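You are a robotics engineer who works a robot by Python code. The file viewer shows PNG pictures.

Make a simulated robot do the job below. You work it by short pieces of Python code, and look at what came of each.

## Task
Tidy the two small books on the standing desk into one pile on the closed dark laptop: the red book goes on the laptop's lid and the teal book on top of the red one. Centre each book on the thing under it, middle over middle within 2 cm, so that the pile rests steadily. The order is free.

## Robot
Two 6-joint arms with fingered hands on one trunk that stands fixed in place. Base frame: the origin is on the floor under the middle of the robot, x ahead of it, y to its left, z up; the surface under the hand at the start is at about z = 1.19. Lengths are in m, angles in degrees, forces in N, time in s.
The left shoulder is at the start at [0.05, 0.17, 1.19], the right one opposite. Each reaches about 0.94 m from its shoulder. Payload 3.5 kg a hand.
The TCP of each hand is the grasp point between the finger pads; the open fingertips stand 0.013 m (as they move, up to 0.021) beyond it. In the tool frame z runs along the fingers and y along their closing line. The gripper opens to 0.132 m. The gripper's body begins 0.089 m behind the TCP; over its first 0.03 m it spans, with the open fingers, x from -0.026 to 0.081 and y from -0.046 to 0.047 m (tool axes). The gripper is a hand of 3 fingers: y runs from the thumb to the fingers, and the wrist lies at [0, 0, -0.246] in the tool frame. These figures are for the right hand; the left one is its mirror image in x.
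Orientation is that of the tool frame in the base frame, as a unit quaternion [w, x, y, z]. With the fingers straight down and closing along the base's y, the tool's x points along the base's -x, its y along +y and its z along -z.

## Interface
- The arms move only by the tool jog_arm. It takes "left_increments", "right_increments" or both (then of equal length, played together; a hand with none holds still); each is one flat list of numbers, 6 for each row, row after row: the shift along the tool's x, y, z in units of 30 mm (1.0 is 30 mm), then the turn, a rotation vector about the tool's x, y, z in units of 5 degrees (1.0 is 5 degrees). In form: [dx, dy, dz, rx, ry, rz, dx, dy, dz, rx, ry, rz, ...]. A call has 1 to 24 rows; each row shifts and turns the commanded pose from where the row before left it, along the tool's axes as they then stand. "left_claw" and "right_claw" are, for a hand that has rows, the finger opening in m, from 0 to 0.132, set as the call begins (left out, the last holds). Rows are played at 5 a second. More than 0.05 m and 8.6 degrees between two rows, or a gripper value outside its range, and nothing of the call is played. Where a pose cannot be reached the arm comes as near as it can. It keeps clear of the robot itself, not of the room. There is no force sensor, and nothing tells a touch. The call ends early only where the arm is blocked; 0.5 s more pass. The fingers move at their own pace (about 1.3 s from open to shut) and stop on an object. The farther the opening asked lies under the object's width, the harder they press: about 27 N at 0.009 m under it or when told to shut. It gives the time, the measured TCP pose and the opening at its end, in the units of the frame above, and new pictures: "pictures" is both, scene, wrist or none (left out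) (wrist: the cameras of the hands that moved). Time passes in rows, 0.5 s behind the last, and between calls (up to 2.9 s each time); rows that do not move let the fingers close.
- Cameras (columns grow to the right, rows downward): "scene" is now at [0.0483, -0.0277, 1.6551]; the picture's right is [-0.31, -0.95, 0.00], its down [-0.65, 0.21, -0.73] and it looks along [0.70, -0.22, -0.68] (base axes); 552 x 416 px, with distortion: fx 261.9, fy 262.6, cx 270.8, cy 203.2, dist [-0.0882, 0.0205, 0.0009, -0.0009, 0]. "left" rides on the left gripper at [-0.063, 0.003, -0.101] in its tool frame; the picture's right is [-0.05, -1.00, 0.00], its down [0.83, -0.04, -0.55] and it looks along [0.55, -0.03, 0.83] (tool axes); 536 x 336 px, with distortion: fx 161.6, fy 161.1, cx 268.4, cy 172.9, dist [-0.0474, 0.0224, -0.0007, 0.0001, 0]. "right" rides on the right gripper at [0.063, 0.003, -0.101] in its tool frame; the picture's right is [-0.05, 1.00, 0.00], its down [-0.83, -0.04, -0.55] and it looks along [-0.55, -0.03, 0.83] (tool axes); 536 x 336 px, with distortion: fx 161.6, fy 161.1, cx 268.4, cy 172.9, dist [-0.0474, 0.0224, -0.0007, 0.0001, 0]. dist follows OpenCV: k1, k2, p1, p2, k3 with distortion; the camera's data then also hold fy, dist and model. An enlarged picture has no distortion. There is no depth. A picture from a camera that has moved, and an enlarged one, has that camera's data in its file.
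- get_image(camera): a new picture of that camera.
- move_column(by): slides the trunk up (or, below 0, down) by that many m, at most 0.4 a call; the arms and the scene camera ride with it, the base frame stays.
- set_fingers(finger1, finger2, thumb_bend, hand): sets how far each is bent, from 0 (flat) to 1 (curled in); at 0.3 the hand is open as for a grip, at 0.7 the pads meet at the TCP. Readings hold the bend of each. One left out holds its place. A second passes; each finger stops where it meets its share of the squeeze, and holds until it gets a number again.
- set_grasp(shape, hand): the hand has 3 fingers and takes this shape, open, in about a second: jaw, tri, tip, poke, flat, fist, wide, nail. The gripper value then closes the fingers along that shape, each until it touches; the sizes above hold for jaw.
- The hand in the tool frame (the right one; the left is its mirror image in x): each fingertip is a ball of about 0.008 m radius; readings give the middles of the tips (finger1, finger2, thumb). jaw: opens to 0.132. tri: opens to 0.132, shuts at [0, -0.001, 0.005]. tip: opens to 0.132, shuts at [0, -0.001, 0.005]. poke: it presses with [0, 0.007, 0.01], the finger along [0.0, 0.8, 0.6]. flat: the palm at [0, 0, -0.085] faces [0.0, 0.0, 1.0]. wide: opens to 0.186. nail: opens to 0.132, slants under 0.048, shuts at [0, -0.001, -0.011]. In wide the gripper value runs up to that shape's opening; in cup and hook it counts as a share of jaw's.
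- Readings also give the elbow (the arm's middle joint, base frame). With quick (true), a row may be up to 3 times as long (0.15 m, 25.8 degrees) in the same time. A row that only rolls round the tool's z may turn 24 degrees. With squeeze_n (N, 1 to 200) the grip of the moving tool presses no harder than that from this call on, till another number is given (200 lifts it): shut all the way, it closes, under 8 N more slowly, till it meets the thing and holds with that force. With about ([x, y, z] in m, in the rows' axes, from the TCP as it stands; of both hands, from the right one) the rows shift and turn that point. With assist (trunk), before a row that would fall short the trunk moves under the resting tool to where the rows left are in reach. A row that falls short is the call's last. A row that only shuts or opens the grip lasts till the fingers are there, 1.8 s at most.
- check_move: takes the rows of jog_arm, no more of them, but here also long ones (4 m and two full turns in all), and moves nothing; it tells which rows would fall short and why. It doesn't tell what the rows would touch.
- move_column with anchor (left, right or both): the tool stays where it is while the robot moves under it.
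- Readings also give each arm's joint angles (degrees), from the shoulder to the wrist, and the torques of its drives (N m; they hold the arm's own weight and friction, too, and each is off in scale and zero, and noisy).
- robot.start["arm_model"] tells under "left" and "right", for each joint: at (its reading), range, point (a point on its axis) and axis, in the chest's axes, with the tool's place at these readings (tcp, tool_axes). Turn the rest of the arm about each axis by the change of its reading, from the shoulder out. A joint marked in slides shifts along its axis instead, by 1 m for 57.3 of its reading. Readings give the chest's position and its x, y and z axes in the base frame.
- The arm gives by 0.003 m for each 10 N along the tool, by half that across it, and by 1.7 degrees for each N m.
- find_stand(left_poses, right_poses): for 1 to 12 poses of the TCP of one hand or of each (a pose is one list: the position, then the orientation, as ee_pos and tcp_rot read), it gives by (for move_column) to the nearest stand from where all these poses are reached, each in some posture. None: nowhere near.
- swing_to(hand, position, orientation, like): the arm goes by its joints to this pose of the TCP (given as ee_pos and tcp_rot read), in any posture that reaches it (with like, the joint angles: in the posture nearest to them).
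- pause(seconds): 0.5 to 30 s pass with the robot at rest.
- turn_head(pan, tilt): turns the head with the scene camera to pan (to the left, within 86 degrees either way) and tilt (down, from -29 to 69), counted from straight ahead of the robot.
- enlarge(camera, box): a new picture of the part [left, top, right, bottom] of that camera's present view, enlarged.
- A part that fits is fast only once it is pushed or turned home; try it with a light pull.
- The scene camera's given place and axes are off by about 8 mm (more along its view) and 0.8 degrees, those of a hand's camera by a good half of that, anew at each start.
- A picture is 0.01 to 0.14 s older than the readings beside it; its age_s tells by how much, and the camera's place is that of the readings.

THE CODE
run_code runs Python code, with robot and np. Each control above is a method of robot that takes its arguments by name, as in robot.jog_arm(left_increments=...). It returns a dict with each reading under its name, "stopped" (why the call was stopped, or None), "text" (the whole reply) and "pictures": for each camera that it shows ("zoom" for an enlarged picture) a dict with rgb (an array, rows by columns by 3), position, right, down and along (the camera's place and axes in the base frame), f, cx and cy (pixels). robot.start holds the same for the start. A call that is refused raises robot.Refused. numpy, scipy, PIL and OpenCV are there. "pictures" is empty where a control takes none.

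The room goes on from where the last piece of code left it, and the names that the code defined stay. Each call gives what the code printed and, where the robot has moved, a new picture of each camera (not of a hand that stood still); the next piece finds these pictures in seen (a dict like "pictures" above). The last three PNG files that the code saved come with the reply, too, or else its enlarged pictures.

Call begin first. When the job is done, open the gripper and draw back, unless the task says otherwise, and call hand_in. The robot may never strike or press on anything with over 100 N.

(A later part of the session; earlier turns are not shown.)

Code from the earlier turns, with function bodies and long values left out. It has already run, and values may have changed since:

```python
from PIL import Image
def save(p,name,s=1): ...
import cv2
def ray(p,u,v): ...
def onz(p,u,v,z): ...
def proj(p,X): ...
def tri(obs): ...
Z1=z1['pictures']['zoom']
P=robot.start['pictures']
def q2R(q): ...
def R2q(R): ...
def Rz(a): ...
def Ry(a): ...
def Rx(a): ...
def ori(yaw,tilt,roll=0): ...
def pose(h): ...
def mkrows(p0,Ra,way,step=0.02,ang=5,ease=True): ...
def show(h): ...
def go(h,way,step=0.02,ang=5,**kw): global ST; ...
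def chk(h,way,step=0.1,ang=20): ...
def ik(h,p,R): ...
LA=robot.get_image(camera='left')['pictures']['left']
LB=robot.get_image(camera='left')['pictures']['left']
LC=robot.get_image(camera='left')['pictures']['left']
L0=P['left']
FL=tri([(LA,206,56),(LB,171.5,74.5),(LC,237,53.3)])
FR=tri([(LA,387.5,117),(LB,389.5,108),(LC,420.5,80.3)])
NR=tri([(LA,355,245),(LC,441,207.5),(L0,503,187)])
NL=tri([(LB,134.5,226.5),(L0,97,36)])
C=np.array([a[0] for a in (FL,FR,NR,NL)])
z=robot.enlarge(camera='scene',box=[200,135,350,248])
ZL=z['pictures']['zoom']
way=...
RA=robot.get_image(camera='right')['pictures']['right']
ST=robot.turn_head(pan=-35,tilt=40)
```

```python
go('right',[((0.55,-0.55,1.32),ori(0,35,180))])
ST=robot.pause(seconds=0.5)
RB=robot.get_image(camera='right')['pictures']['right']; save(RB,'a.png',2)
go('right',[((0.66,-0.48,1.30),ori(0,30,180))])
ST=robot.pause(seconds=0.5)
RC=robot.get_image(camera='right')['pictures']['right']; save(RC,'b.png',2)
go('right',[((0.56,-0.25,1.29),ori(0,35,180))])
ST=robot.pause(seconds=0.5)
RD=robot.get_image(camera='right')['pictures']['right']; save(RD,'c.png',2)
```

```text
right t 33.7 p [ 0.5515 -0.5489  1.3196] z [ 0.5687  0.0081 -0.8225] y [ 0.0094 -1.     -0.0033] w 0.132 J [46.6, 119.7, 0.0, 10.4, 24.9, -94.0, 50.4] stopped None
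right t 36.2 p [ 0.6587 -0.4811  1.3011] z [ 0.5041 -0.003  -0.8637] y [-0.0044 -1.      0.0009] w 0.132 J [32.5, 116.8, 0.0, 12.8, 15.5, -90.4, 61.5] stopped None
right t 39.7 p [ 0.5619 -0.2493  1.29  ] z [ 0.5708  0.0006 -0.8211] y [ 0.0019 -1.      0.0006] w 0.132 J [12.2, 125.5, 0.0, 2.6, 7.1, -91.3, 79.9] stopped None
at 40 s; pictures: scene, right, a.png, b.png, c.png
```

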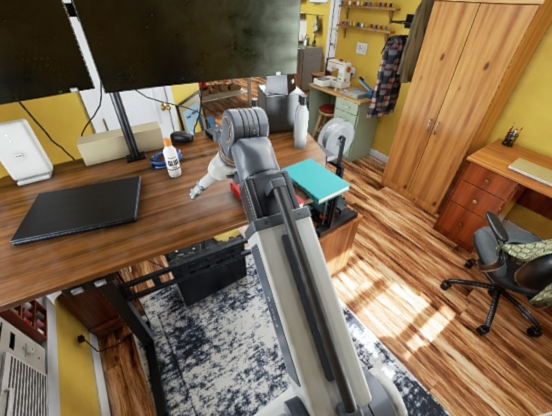

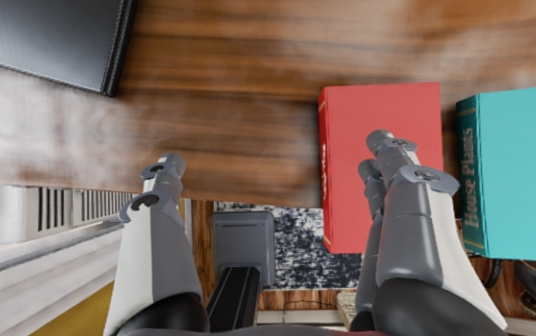

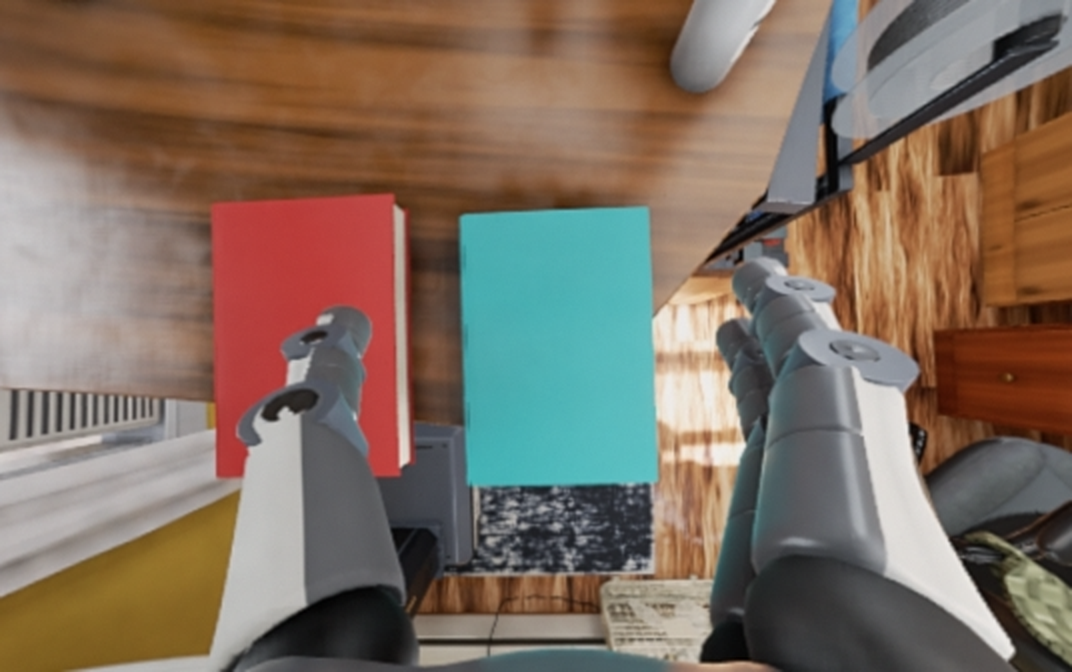

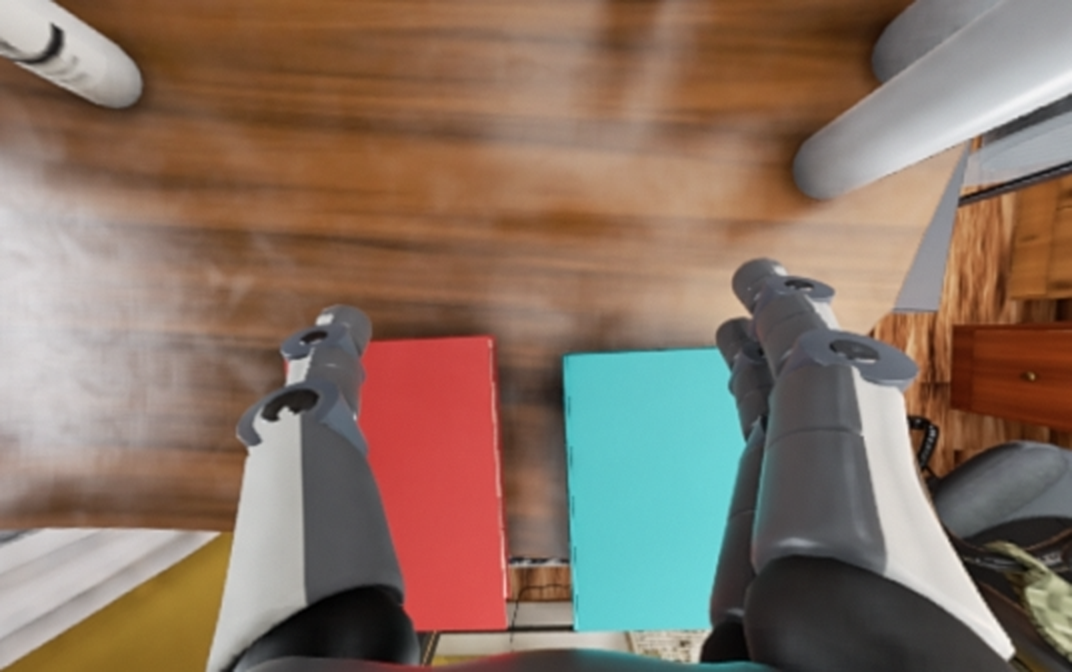

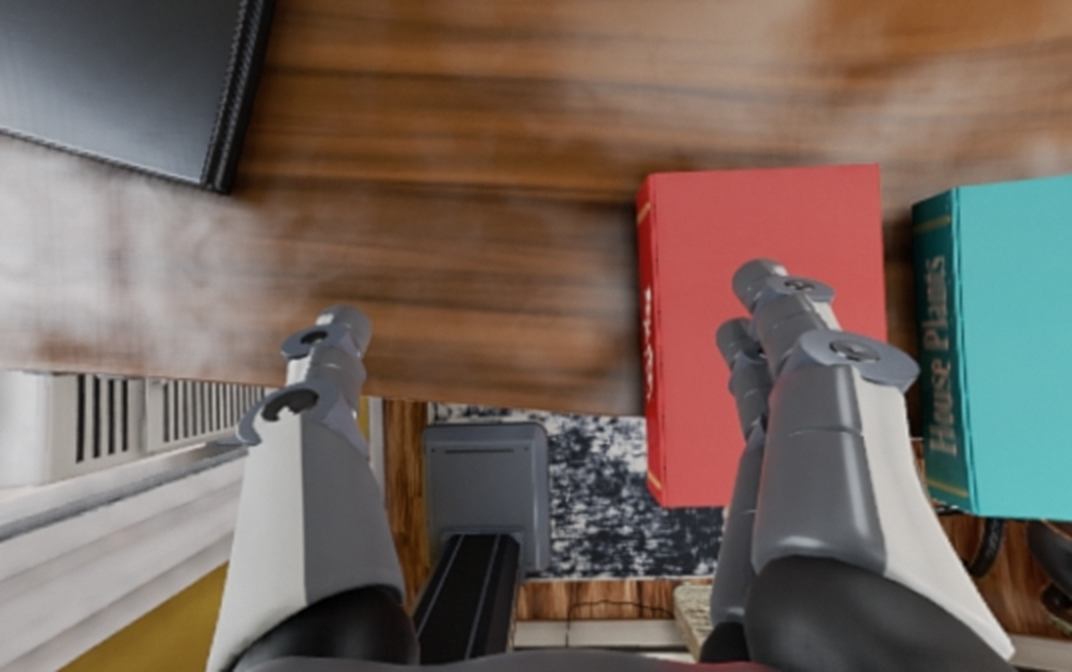

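```python
def t2(*o): return tri([(p,u/2-0.25,v/2-0.25) for p,u,v in o])
red=[t2((RA,427,201),(RB,213,203),(RD,650,174)),
     t2((RA,623,190),(RB,393,193),(RC,490,336),(RD,879,164)),
     t2((RA,637,487),(RB,400,476),(RC,506,629)),
     t2((RA,436,492),(RB,217,478),(RD,663,507))]
teal=[t2((RA,688,213),(RB,461,214),(RC,564,354),(RD,953,187)),
     t2((RA,886,204),(RB,649,206)),
     t2((RB,658,482),(Z1,495*2,191*2)),
     t2((RA,703,494),(RB,469,486),(RC,575,631),(RD,972,514))]
for nm,b in (('red',red),('teal',teal)):
    for a in b: print(nm,a[0],np.array(a[1]))
    C=np.array([a[0] for a in b]);print(C.mean(0),[np.linalg.norm(C[i]-C[(i+1)%4]) for i in range(4)])
print('bottom red far right',t2((RB,406,210),(RC,497,337)))
print('desk edge',onz(RD,380/2,397/2,1.19),onz(RD,640/2,415/2,1.19),onz(RB,440/2,423/2,1.19),onz(RB,654/2,316/2,1.19),onz(RB,750/2,210/2,1.19))
print('lap NR',onz(RD,203/2,183/2,1.21))
ST=robot.set_grasp(shape='wide',hand='right');print(ST['text'])
```

```text
red [ 0.6594 -0.317   1.2211] [0.0006 0.0009 0.0008]
red [ 0.6587 -0.449   1.221 ] [0.001  0.0013 0.0005 0.0012]
red [ 0.4624 -0.4479  1.2205] [0.0004 0.0008 0.0007]
red [ 0.4634 -0.3158  1.221 ] [0.0006 0.0005 0.0004]
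[ 0.561  -0.3824  1.2209] [np.float64(0.1320550069885204), np.float64(0.19635405393479138), np.float64(0.1321147620824965), np.float64(0.19595428043151505)]
teal [ 0.6446 -0.4946  1.2139] [0.0011 0.0011 0.0002 0.0009]
teal [ 0.6447 -0.6279  1.2128] [0.0009 0.0009]
teal [ 0.442  -0.6363  1.2039] [0.0082 0.0082]
teal [ 0.4522 -0.4941  1.2132] [0.0005 0.0005 0.0007 0.    ]
[ 0.5459 -0.5632  1.2109] [np.float64(0.13335698836281215), np.float64(0.20309396676803732), np.float64(0.14291478502364507), np.float64(0.19231262090553644)]
bottom red far right (array([ 0.6568, -0.4503,  1.2018]), [np.float64(0.0005812874095808978), np.float64(0.0005812874095810279)])
desk edge [ 0.5284 -0.1356  1.19  ] [ 0.5104 -0.3136  1.19  ] [ 0.4922 -0.4679  1.19  ] [ 0.5695 -0.6358  1.19  ] [ 0.6493 -0.714   1.19  ]
lap NR [ 0.6751 -0.0313  1.21  ]
time_s: 41.1
left_ee_pos: [0.6004, 0.3312, 1.3006]
left_tcp_rot: [0.382, -0.078, 0.92, 0.029]
left_width: 0.0099
left_shape: jaw
left_bend: [0.67, 0.67, 0.67]
left_fingertips: [[-0.0124, 0.0127, 0.0051], [0.0123, 0.0133, 0.005], [-0.0005, -0.0137, 0.004]]
left_joint angles: [19.3, 122.2, 0.0, 3.0, 7.3, -77.7, 81.8]
left_joint torques: [0.93, 7.72, -1.28, 13.47, 0.0, 0.73, 0.1]
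left_elbow: [0.3465, 0.2765, 1.4187]
right_ee_pos: [0.562, -0.2491, 1.29]
right_tcp_rot: [-0.001, 0.954, 0.003, 0.299]
right_width: 0.184
right_shape: wide
right_bend: [0.04, 0.04, 0.0]
right_fingertips: [[0.0115, 0.101, -0.0119], [-0.0111, 0.1003, -0.0126], [-0.0003, -0.1009, -0.0152]]
right_joint angles: [12.3, 125.5, 0.0, 2.6, 7.2, -91.4, 79.8]
right_joint torques: [-0.14, 8.42, 1.02, 13.97, 0.1, 0.84, 0.08]
right_elbow: [0.3396, -0.2354, 1.4297]
trunk travel left (down, up): [-0.705, 0.005]
chest position: [0.001, 0.0003, 1.2233]
chest axes: [[1.0, 0.0, -0.0007], [0.0, 1.0, -0.0001], [0.0007, 0.0001, 1.0]]
head pan, tilt: [-34.9, 40.1]
at 41 s; pictures: scene, right
```

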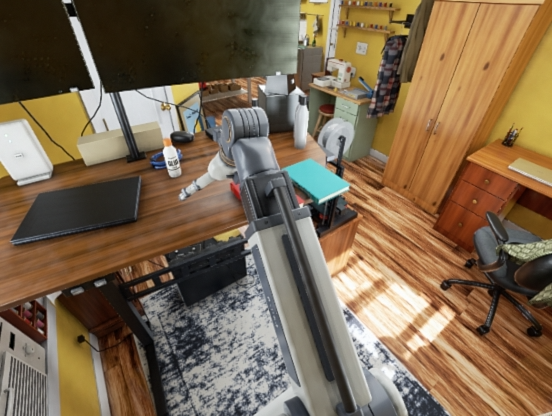

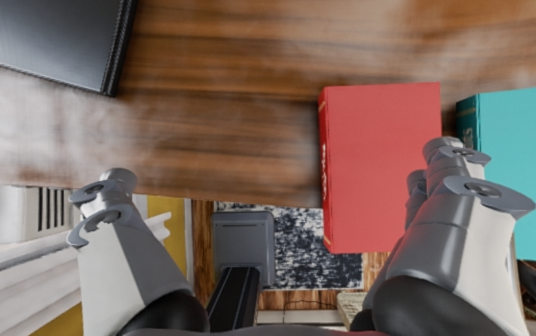

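```python
def onx(p,u,v,x):
    o,d=ray(p,u,v); return o+d*(x-o[0])/d[0]
for u,v,x in [(1022,463,0.662),(978,531,0.664),(957,567,0.672)]:
    print(onx(ZL,u/2,v/2,x)-np.array([0.6838,-0.1709,1.2503]))
go('right',[((0.56,-0.15,1.33),ori(0,35,180)),((0.56,0.0,1.36),ori(60,70,180))],right_claw=0.134)
ST=robot.turn_head(pan=0,tilt=35)
print(ST['right_fingertips'],ST['right_bend'],ST['right_width'])
print(proj(ST['pictures']['scene'],pose('right')[0]))
```

```text
[-0.0218  0.0444  0.051 ]
[-0.0198  0.0558  0.0175]
[-0.0118  0.0599 -0.0061]
right t 45.9 p [ 0.5595 -0.0012  1.3594] z [ 0.4741  0.8106 -0.3437] y [ 0.8633 -0.5047  0.0003] w 0.134 J [4.6, 119.3, 0.0, 1.8, 59.5, -79.2, 36.8] stopped None
[[0.0124, 0.0753, 0.0049], [-0.0125, 0.0748, 0.0049], [0.0003, -0.0762, 0.0041]] [0.29, 0.29, 0.3] 0.134
[[271.7905 197.77  ]]
at 47 s; pictures: scene, right
```

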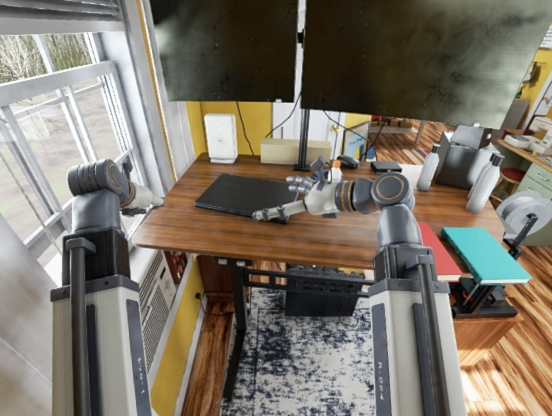

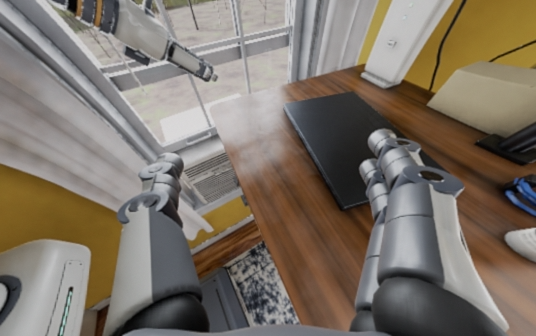

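```python
p,R=pose('right')
v=p-np.array(ST['pictures']['scene']['position']);v/=np.linalg.norm(v)
zt=np.array([0.1,1,-0.1]);zt-=v*(zt@v);zt/=np.linalg.norm(zt)
xt=-v; Rt=np.stack([xt,np.cross(zt,xt),zt],1)
print(ik('right',p,Rt))
chk('right',[(p,Rt)])
go('right',[(p,Rt)],ang=7)
z=robot.enlarge(camera='scene',box=[235,150,365,248]);ZH=z['pictures']['zoom'];save(ZH,'a.png',2)
```

```text
{'L': np.float64(0.54), 'yaw': np.float64(-8.6), 'pitch': np.float64(15.8), 'wrist': np.float64(99.3)}
4 every row is in reach
right fingertips at the last pose, as now bent (base frame): [[0.59, 0.006, 1.428], [0.61, 0.006, 1.415], [0.517, 0.001, 1.296]]
right t 50.0 p [ 0.5586 -0.0009  1.3596] z [-0.0184  0.9995 -0.0269] y [0.5511 0.0326 0.8338] w 0.134 J [8.6, 105.4, 0.0, 6.7, 91.1, -99.7, -41.2] stopped None
at 50 s; pictures: scene, right, a.png
```

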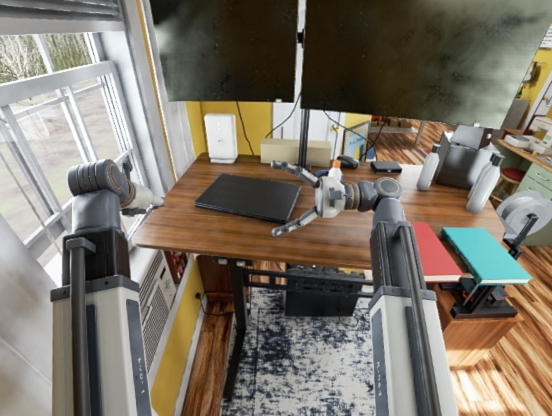

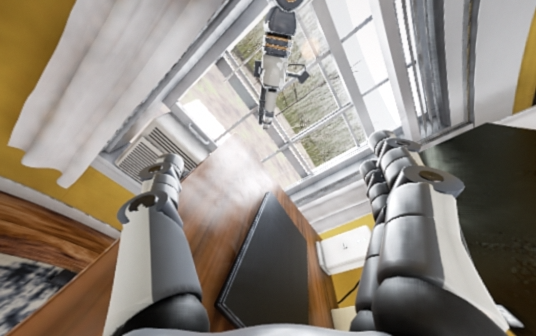

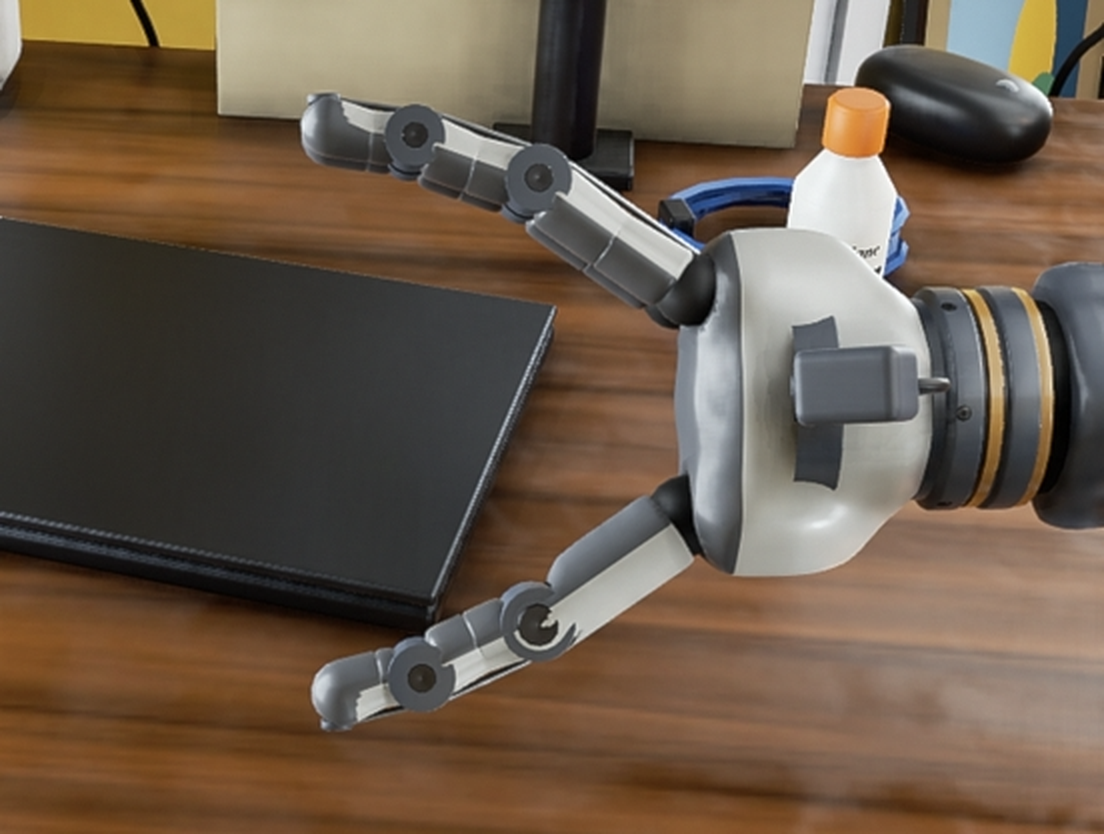

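```python
go('right',[((0.56,-0.05,1.36),ori(60,70,180)),((0.56,-0.22,1.33),ori(0,35,180))],ang=7,right_claw=0.134)
ST=robot.jog_arm(left_increments=[0.]*6*6,left_claw=0.132)
ST=robot.set_grasp(shape='wide',hand='left')
ST=robot.jog_arm(left_increments=[0.]*6*6,left_claw=0.134)
from PIL import ImageDraw
def tips(h):
    p,R=pose(h); return np.array(ST[h+'_fingertips'])@R.T+p
def overlay(pic,h,name,s=2):
    im=Image.fromarray(np.asarray(pic['rgb']).astype(np.uint8)); im=im.resize((im.width*s,im.height*s),Image.LANCZOS)
    d=ImageDraw.Draw(im)
    for T in tips(h):
        v=T-pic['position'];v/=np.linalg.norm(v);a=np.cross(v,[0,1,0.1]);a/=np.linalg.norm(a);b=np.cross(v,a)
        pts=proj(pic,[T+0.008*(np.cos(t)*a+np.sin(t)*b) for t in np.linspace(0,6.29,40)])
        d.line([tuple((q+0.5)*s) for q in pts],fill=(0,255,0),width=1)
    im.save(name)
for h,nm in (('right','a.png'),('left','b.png')):
    z=robot.enlarge(camera=h,box=[120,90,440,230])['pictures']['zoom'];overlay(z,h,nm,3)
```

```text
right t 54.6 p [ 0.5604 -0.2206  1.3298] z [ 0.5708 -0.0006 -0.8211] y [-0.0019 -1.     -0.0006] w 0.134 J [7.9, 129.7, 0.0, 3.7, 4.5, -95.0, 84.1] stopped None
at 61 s; pictures: scene, right, left, a.png, b.png
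```

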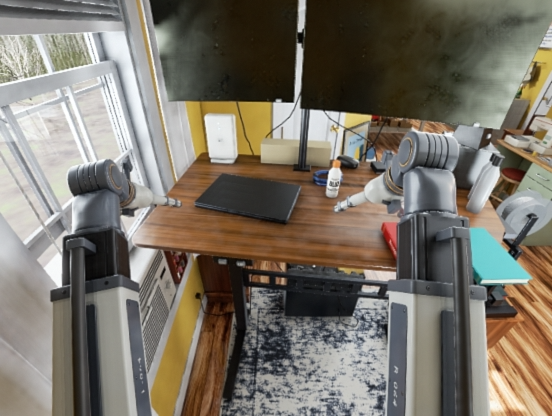

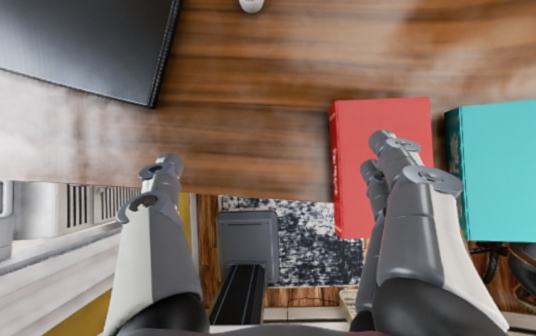

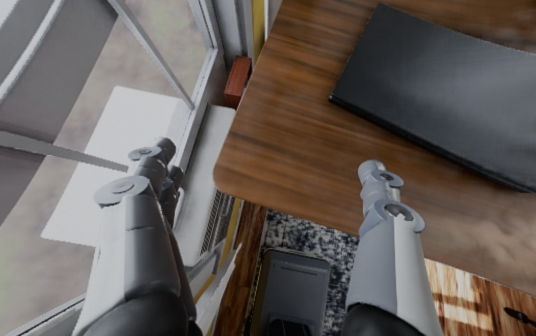

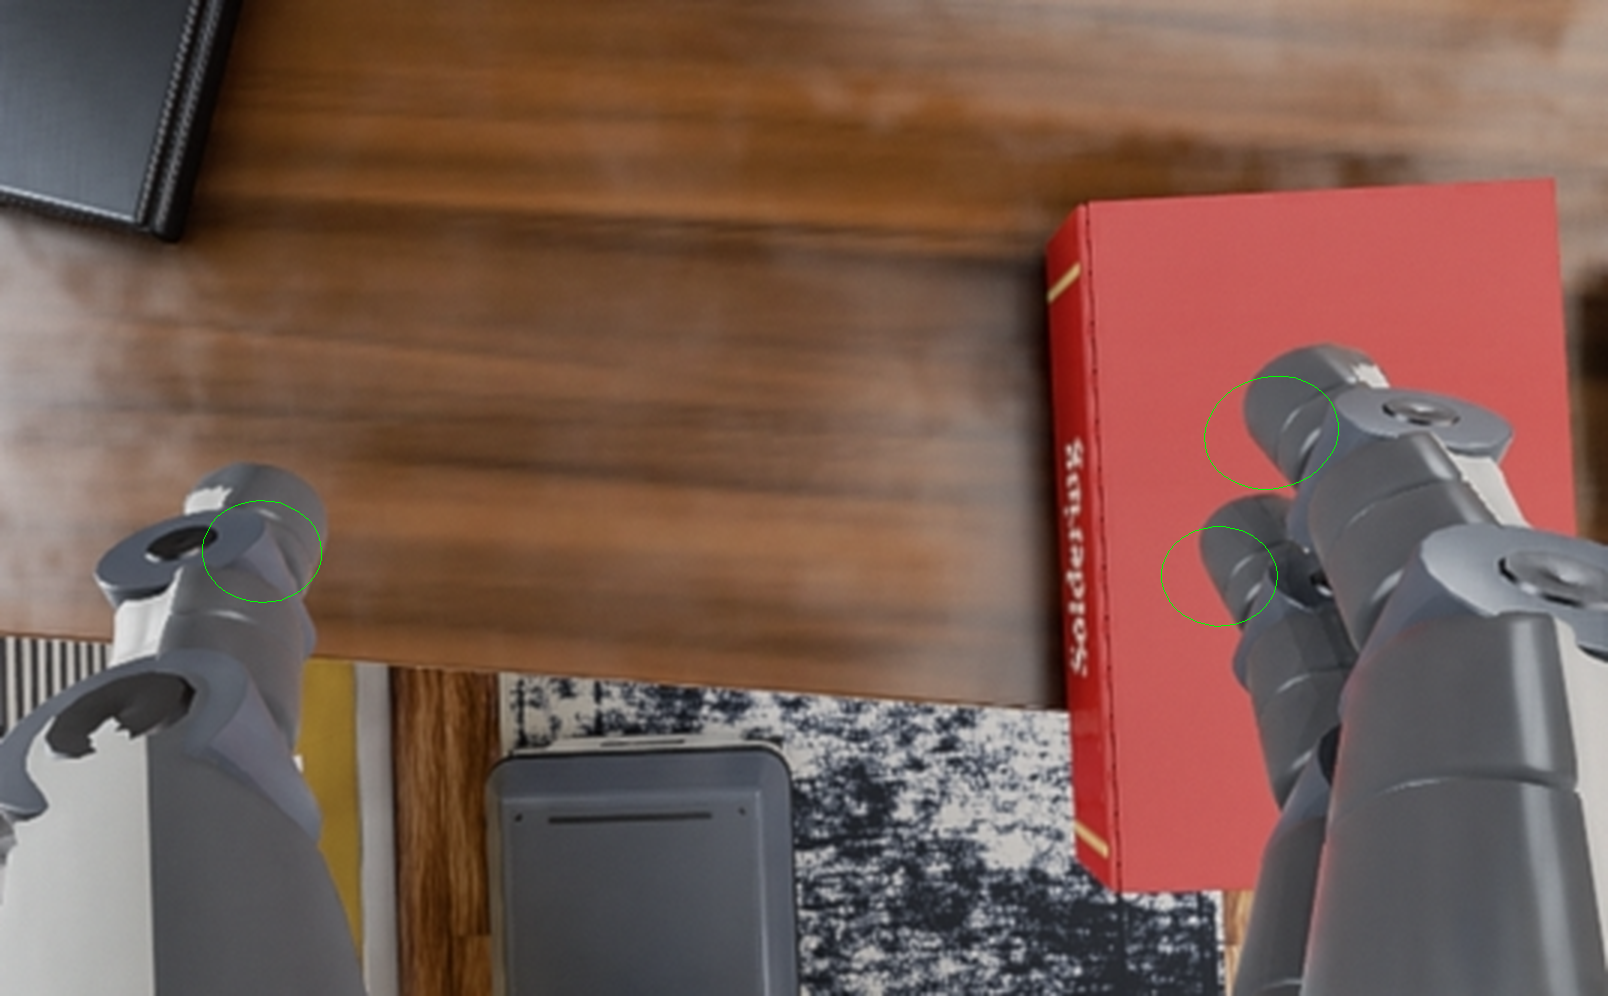

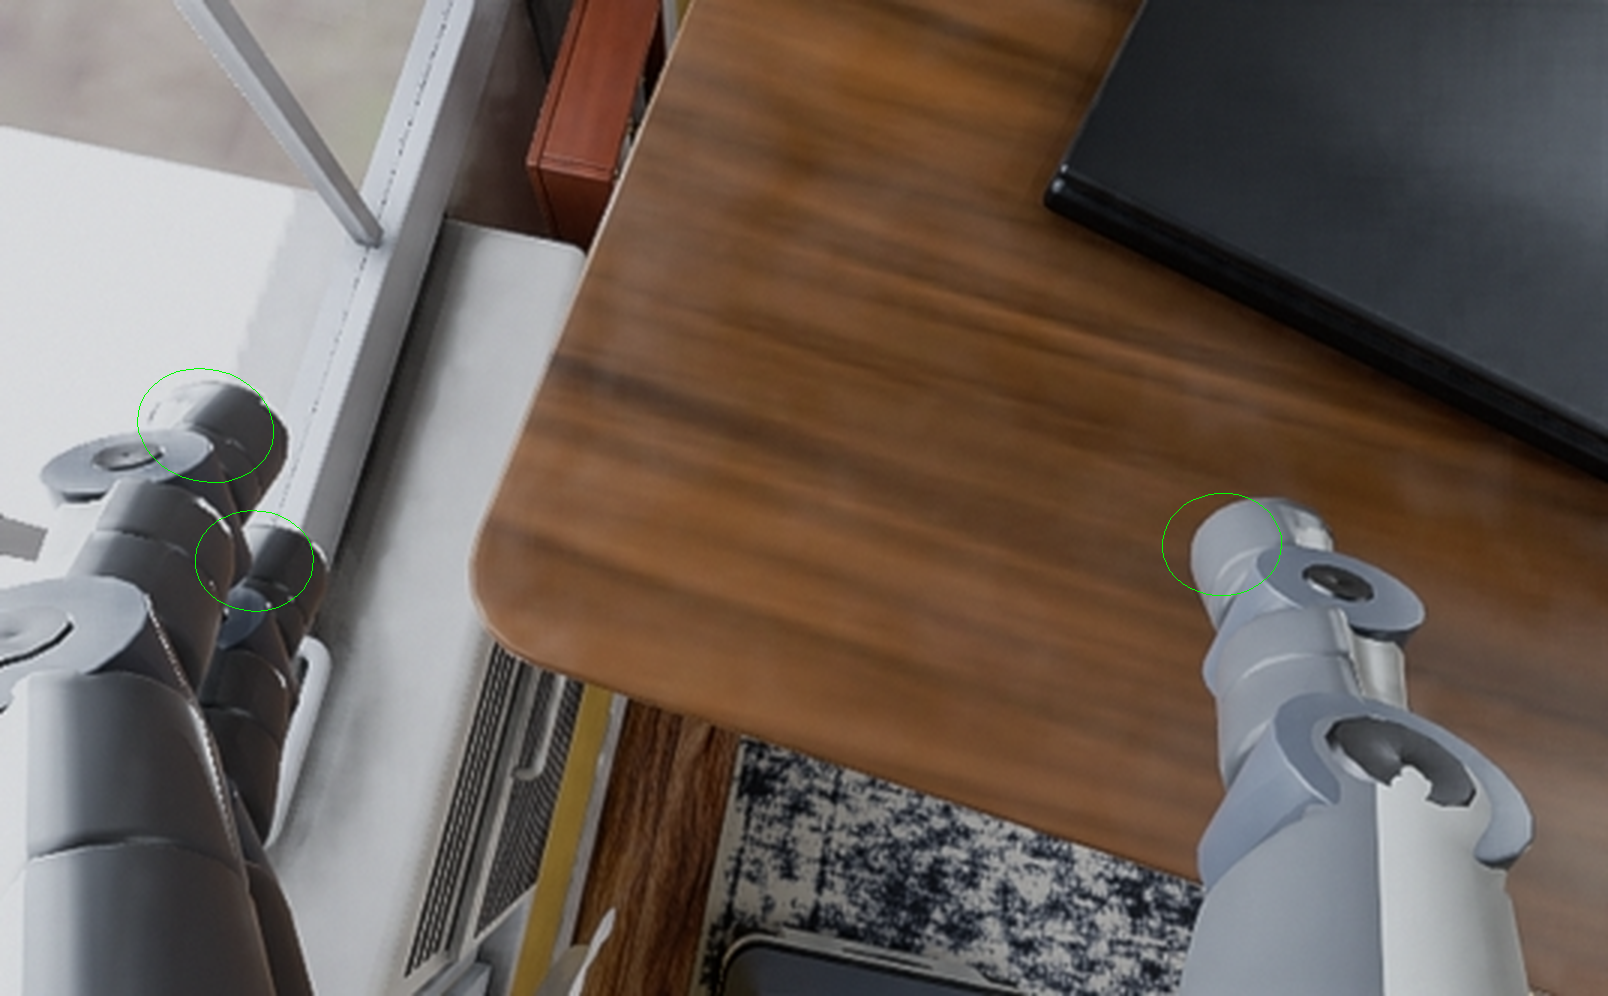

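```python
from scipy.optimize import least_squares
ZZ={h:robot.enlarge(camera=h,box=[120,90,440,230])['pictures']['zoom'] for h in ('right','left')}
nom=np.array([[0.012,0.075,0.005],[-0.012,0.075,0.005],[0,-0.076,0.004]])
# silhouette points (3x picture): tip index, u, v
sil={'right':[(0,1243,410),(0,1262,372),(0,1300,349),(0,1325,344),(1,1199,543),(1,1215,512),(1,1260,494),(2,328,517),(2,310,480),(2,255,462),(2,205,474)],
     'left':[(0,288,438),(0,268,402),(0,215,381),(1,328,572),(1,312,543),(1,280,526),(2,1191,553),(2,1210,518),(2,1265,497)]}
OFF={}
for h in sil:
    p,R=pose(h);N=nom.copy()
    if h=='left':N[:,0]*=-1
    T=N@R.T+p
    def res(o):
        r=[]
        for i,u,v in sil[h]:
            O,d=ray(ZZ[h],(u+.5)/3-.5,(v+.5)/3-.5)
            r.append(np.linalg.norm(np.cross(T[i]-(O+R@o),d))-0.008)
        return np.array(r)
    s=least_squares(res,np.zeros(3) if h=='left' else R.T@np.array([-0.005,0.003,-0.004]),x_scale=0.001)
    OFF[h]=s.x;print(h,'tool',s.x,'base',R@s.x,'res',s.fun*1000)
def ortho(p,x0,x1,y0,y1,z,res=0.001):
    xs=np.arange(x1,x0,-res);ys=np.arange(y1,y0,-res)
    X,Y=np.meshgrid(xs,ys,indexing='ij')
    uv=proj(p,np.stack([X.ravel(),Y.ravel(),np.full(X.size,z)],1)).reshape(X.shape+(2,)).astype(np.float32)
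    return cv2.remap(np.asarray(p['rgb']).astype(np.uint8),uv[...,0],uv[...,1],cv2.INTER_CUBIC)
def hp(im):
    g=np.log(im.astype(np.float32).mean(2)+10);g=cv2.GaussianBlur(g,(0,0),1.5)-cv2.GaussianBlur(g,(0,0),7);return (g-g.mean())/g.std()
for a,b,box in [(RA,RC,(0.68,0.76,-0.5,-0.3)),(RB,RC,(0.68,0.76,-0.6,-0.4)),(RD,RC,(0.68,0.74,-0.45,-0.25)),(LB,LC,(0.95,1.0,0.0,0.12)),(LA,LC,(0.95,1.0,0.0,0.12))]:
    zs=np.arange(1.175,1.205,0.001);sc=[(hp(ortho(a,*box,z))*hp(ortho(b,*box,z))).mean() for z in zs]
    print(zs[np.argmax(sc)],max(sc))
```

```text
right tool [-0.0067 -0.0036  0.0021] base [-0.0043  0.0036 -0.0056] res [ 0.5329 -0.6484 -1.2641 -1.2002  0.3955  0.0216 -0.3519  0.5053  0.9433
  1.0038  1.98  ]
left tool [-0.0002  0.0037  0.0033] base [ 0.0018  0.004  -0.0022] res [ 0.2091 -0.4071 -0.8058  0.1964 -0.1679 -0.1151 -0.0158  0.1146  1.2025]
1.1949999999999978 0.75975513
1.1979999999999975 0.6954519
1.1949999999999978 0.5710951
1.1899999999999984 0.9270556
1.1899999999999984 0.9273354
at 61 s; pictures: 059_zoom.png, 060_zoom.png
```

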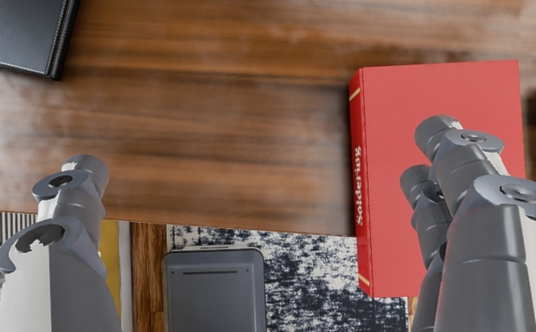

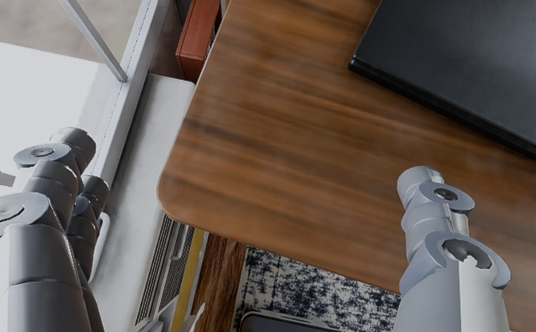

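```python
def fix(pic,h):
    q=dict(pic);q['position']=np.array(pic['position'])+pose(h)[1]@OFF[h];return q
def cam(h): return fix(robot.get_image(camera=h)['pictures'][h],h)
way=[((0.50,-0.50,1.34),ori(-30,40,180)),((0.30,-0.74,1.33),ori(-65,45,180)),((0.17,-0.78,1.33),ori(-78,45,180))]
chk('right',way)
go('right',way,step=0.025,ang=6)
ST=robot.move_column(by=0.005)
print(ST['chest position'],ST['trunk travel left (down, up)'])
wayL=[((0.60,0.15,1.32),ori(0,40)),((0.56,-0.15,1.31),ori(0,38)),((0.53,-0.34,1.28),ori(0,38)),((0.545,-0.379,1.25),ori(0,37)),((0.558,-0.379,1.232),ori(0,35)),((0.558,-0.379,1.209),ori(0,35))]
for p,R in wayL: print(ik('left',p,R))
chk('left',wayL)
```

```text
9 every row is in reach
right fingertips at the last pose, as now bent (base frame): [[0.096, -0.807, 1.332], [0.093, -0.79, 1.315], [0.242, -0.767, 1.324]]
right t 68.3 p [ 0.1663 -0.7784  1.328 ] z [ 0.1422 -0.6886 -0.711 ] y [-0.9784 -0.2066  0.0043] w 0.134 J [79.6, 122.1, 0.0, 6.1, 1.0, -77.4, 88.6] stopped None
[-0.0005, -0.0003, 1.2284] [-0.71, 0.0]
{'L': np.float64(0.486), 'yaw': np.float64(-2.9), 'pitch': np.float64(35.9), 'wrist': np.float64(86.0)}
{'L': np.float64(0.557), 'yaw': np.float64(-41.6), 'pitch': np.float64(30.2), 'wrist': np.float64(90.0)}
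{'L': np.float64(0.657), 'yaw': np.float64(-57.1), 'pitch': np.float64(22.4), 'wrist': np.float64(89.5)}
{'L': np.float64(0.687), 'yaw': np.float64(-57.6), 'pitch': np.float64(19.0), 'wrist': np.float64(87.4)}
{'L': np.float64(0.694), 'yaw': np.float64(-56.2), 'pitch': np.float64(17.6), 'wrist': np.float64(86.8)}
{'L': np.float64(0.687), 'yaw': np.float64(-56.2), 'pitch': np.float64(15.8), 'wrist': np.float64(85.2)}
11 every row is in reach
left fingertips at the last pose, as now bent (base frame): [[0.574, -0.303, 1.209], [0.554, -0.303, 1.195], [0.564, -0.455, 1.202]]
at 69 s; pictures: scene, right, left
```

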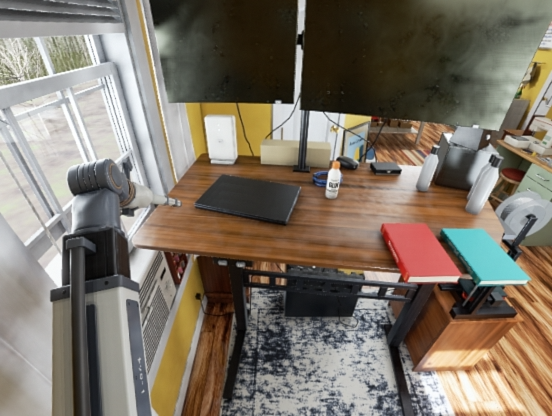

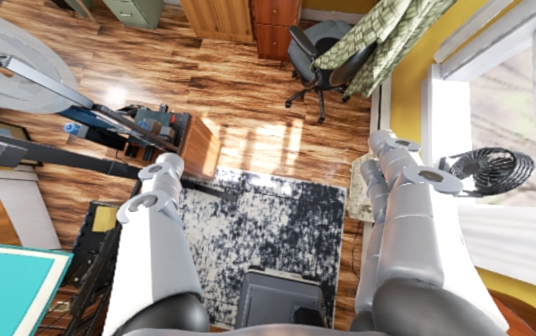

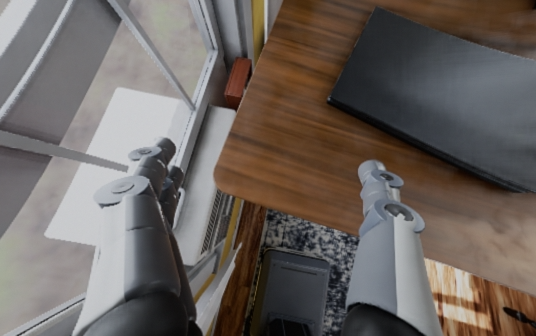

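```python
REF=robot.get_image(camera='scene')['pictures']['scene']
ST=robot.turn_head(pan=-42,tilt=35)
c=proj(ST['pictures']['scene'],[0.55,-0.47,1.2])[0]
ZB=robot.enlarge(camera='scene',box=[int(c[0]-70),int(c[1]-52),int(c[0]+70),int(c[1]+53)])['pictures']['zoom'];save(ZB,'a.png',2)
go('left',wayL[:3],left_claw=0.156)
ST=robot.pause(seconds=0.5)
LD=cam('left');save(LD,'b.png',2)
print(ST['left_fingertips'])
```

```text
left t 79.3 p [ 0.5345 -0.3399  1.2774] z [ 0.618   0.007  -0.7861] y [-0.0057  1.      0.0044] w 0.1574 J [-57.1, 111.8, 0.0, 13.5, -31.5, -89.1, 141.3] stopped None
[[-0.0115, 0.0864, -0.0015], [0.0117, 0.0859, -0.0016], [0.0001, -0.0877, -0.0041]]
at 80 s; pictures: scene, right, left, a.png, b.png
```

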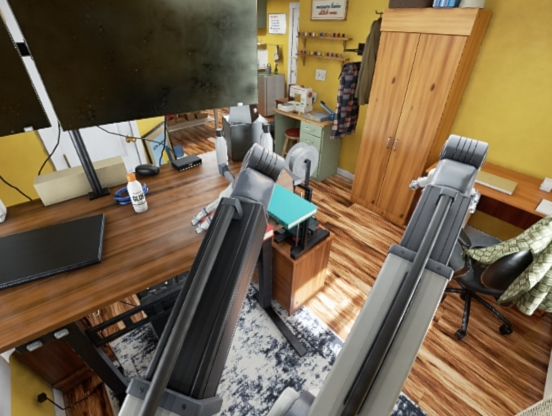

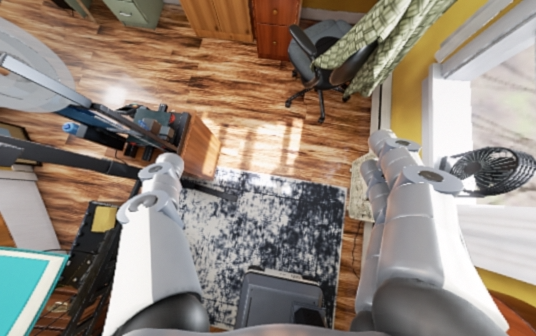

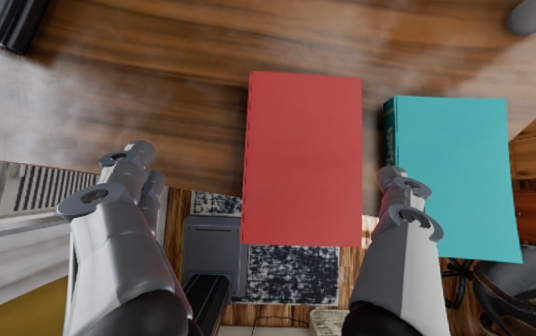

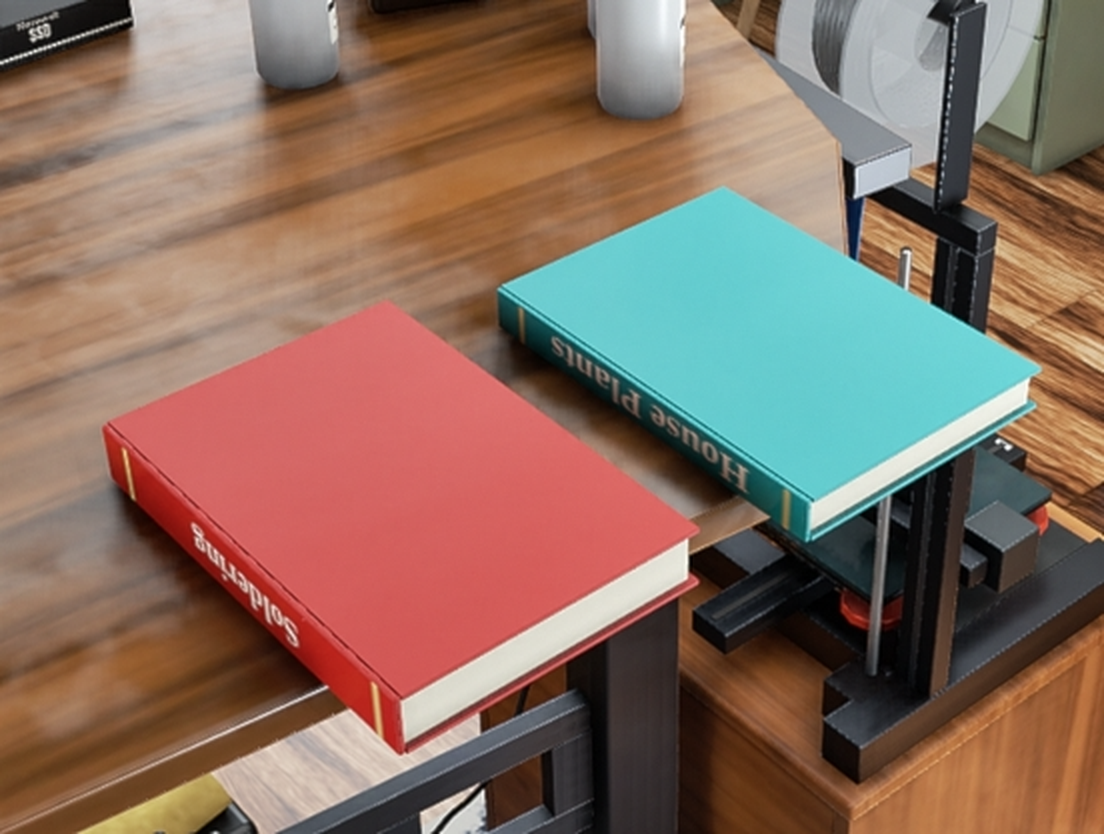

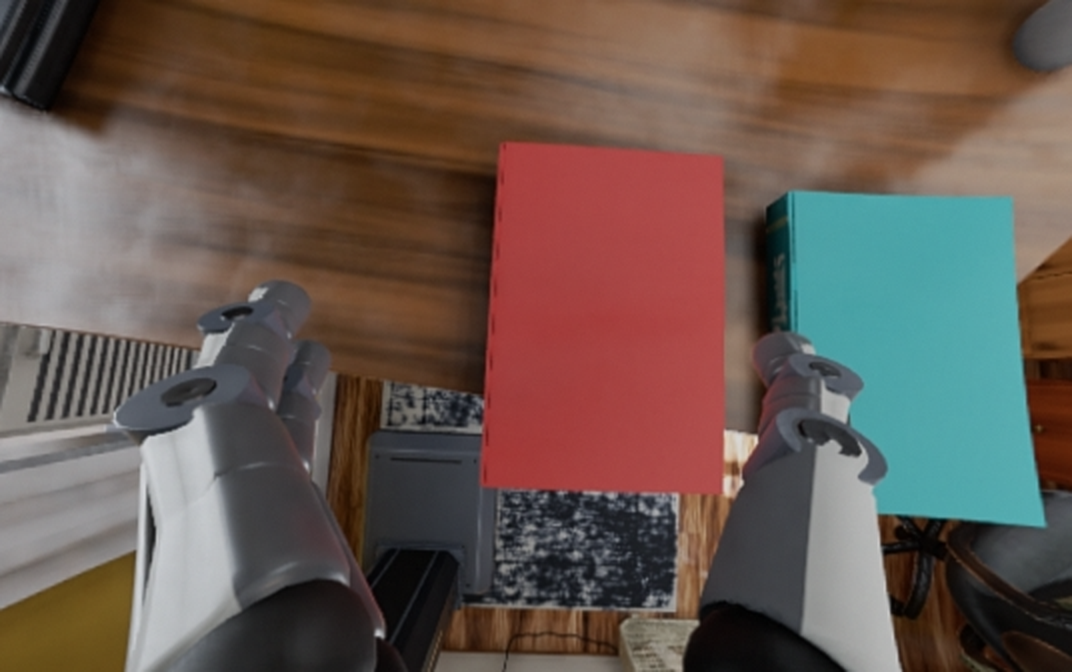

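```python
def quad(pic,pts,z,s=2):
    C=np.array([onz(pic,(u+.5)/s-.5,(v+.5)/s-.5,z) for u,v in pts])
    a=(C[0]+C[1]-C[2]-C[3])/2;b=(C[0]+C[3]-C[1]-C[2])/2
    print('centre',C.mean(0),'len %.4f wid %.4f'%(np.linalg.norm(a),np.linalg.norm(b)),'yaw %.1f %.1f'%(np.degrees(np.arctan2(a[1],a[0])),np.degrees(np.arctan2(b[1],b[0]))-90))
    return C
quad(LD,[(501,142),(723,156),(723,494),(481,487)],1.2155)
quad(LD,[(789,191),(1012,197),(1046,527),(800,511)],1.209)
def thick(pic,top,bot,z):
    X=onz(pic,top[0]/2,top[1]/2,z)
    ts=np.arange(0.01,0.04,0.0002);e=[np.linalg.norm(proj(pic,X-[0,0,t])[0]-np.array(bot)/2) for t in ts]
    return ts[np.argmin(e)],X
print(thick(ZB,(399,699),(402,755),1.2155),thick(ZB,(697,529),(697,581),1.2155),thick(ZB,(102,427),(109,478),1.2155))
print(thick(ZB,(809,501),(806,543),1.209),thick(ZB,(1041,369),(1035,408),1.209),thick(ZB,(498,288),(499,327),1.209))
print(thick(ZL,(786,643),(782,673),1.209),thick(ZL,(123,478),(129,510),1.209))
```

```text
centre [ 0.5581 -0.3779  1.2155] len 0.1960 wid 0.1322 yaw 0.1 0.3
centre [ 0.5461 -0.5572  1.209 ] len 0.1916 wid 0.1312 yaw 0.7 0.4
(np.float64(0.026200000000000043), array([ 0.4507, -0.3213,  1.2155])) (np.float64(0.025200000000000042), array([ 0.4483, -0.4525,  1.2155])) (np.float64(0.02500000000000004), array([ 0.6475, -0.3217,  1.2155]))
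(np.float64(0.020800000000000027), array([ 0.4377, -0.4999,  1.209 ])) (np.float64(0.020000000000000025), array([ 0.4337, -0.6303,  1.209 ])) (np.float64(0.02040000000000003), array([ 0.6294, -0.5019,  1.209 ]))
(np.float64(0.015800000000000015), array([ 0.6621, -0.0463,  1.209 ])) (np.float64(0.018000000000000023), array([0.7549, 0.2511, 1.209 ]))
at 80 s; pictures: none, as the robot has not moved
```

```python
go('left',[((0.545,-0.378,1.25),ori(0,37)),((0.556,-0.378,1.232),ori(0,35))],step=0.012)
ST=robot.pause(seconds=0.5);show('left')
go('left',[((0.558,-0.378,1.212),ori(0,35))],step=0.005)
ST=robot.pause(seconds=0.5);show('left')
print(tips('left'),ST['left_joint torques'])
LE=cam('left');save(LE,'a.png',2)
c=proj(robot.get_image(camera='scene')['pictures']['scene'],[0.55,-0.33,1.22])[0]
save(robot.enlarge(camera='scene',box=[int(c[0]-46),int(c[1]-35),int(c[0]+46),int(c[1]+35)])['pictures']['zoom'],'b.png',1.5)
```

```text
left t 81.6 p [ 0.5563 -0.3771  1.2318] z [ 0.5708 -0.0057 -0.8211] y [ 0.0018  1.     -0.0057] w 0.1574 J [-56.0, 107.5, 0.0, 15.3, -28.1, -86.6, 142.5] stopped None
left t 82.1 p [ 0.5562 -0.377   1.2323] z [ 0.5723 -0.0032 -0.82  ] y [-0.0007  1.     -0.0044] w 0.1574 J [-56.0, 107.5, 0.0, 15.3, -28.1, -86.5, 142.5] stopped None
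left t 83.4 p [ 0.5587 -0.377   1.2113] z [ 0.576   0.0032 -0.8175] y [0.0007 1.     0.0044] w 0.1574 J [-56.1, 105.8, 0.0, 15.1, -28.7, -85.1, 143.2] stopped None
left t 83.9 p [ 0.5584 -0.3774  1.2109] z [ 0.576   0.0013 -0.8175] y [0.0013 1.     0.0025] w 0.1574 J [-56.2, 105.8, 0.0, 15.1, -28.7, -85.1, 143.3] stopped None
[[ 0.567  -0.291   1.219 ]
 [ 0.548  -0.2915  1.2057]
 [ 0.5558 -0.4651  1.214 ]] [0.68, 13.1, -1.25, 7.11, -0.61, 0.37, 0.12]
at 84 s; pictures: scene, left, a.png, b.png
```

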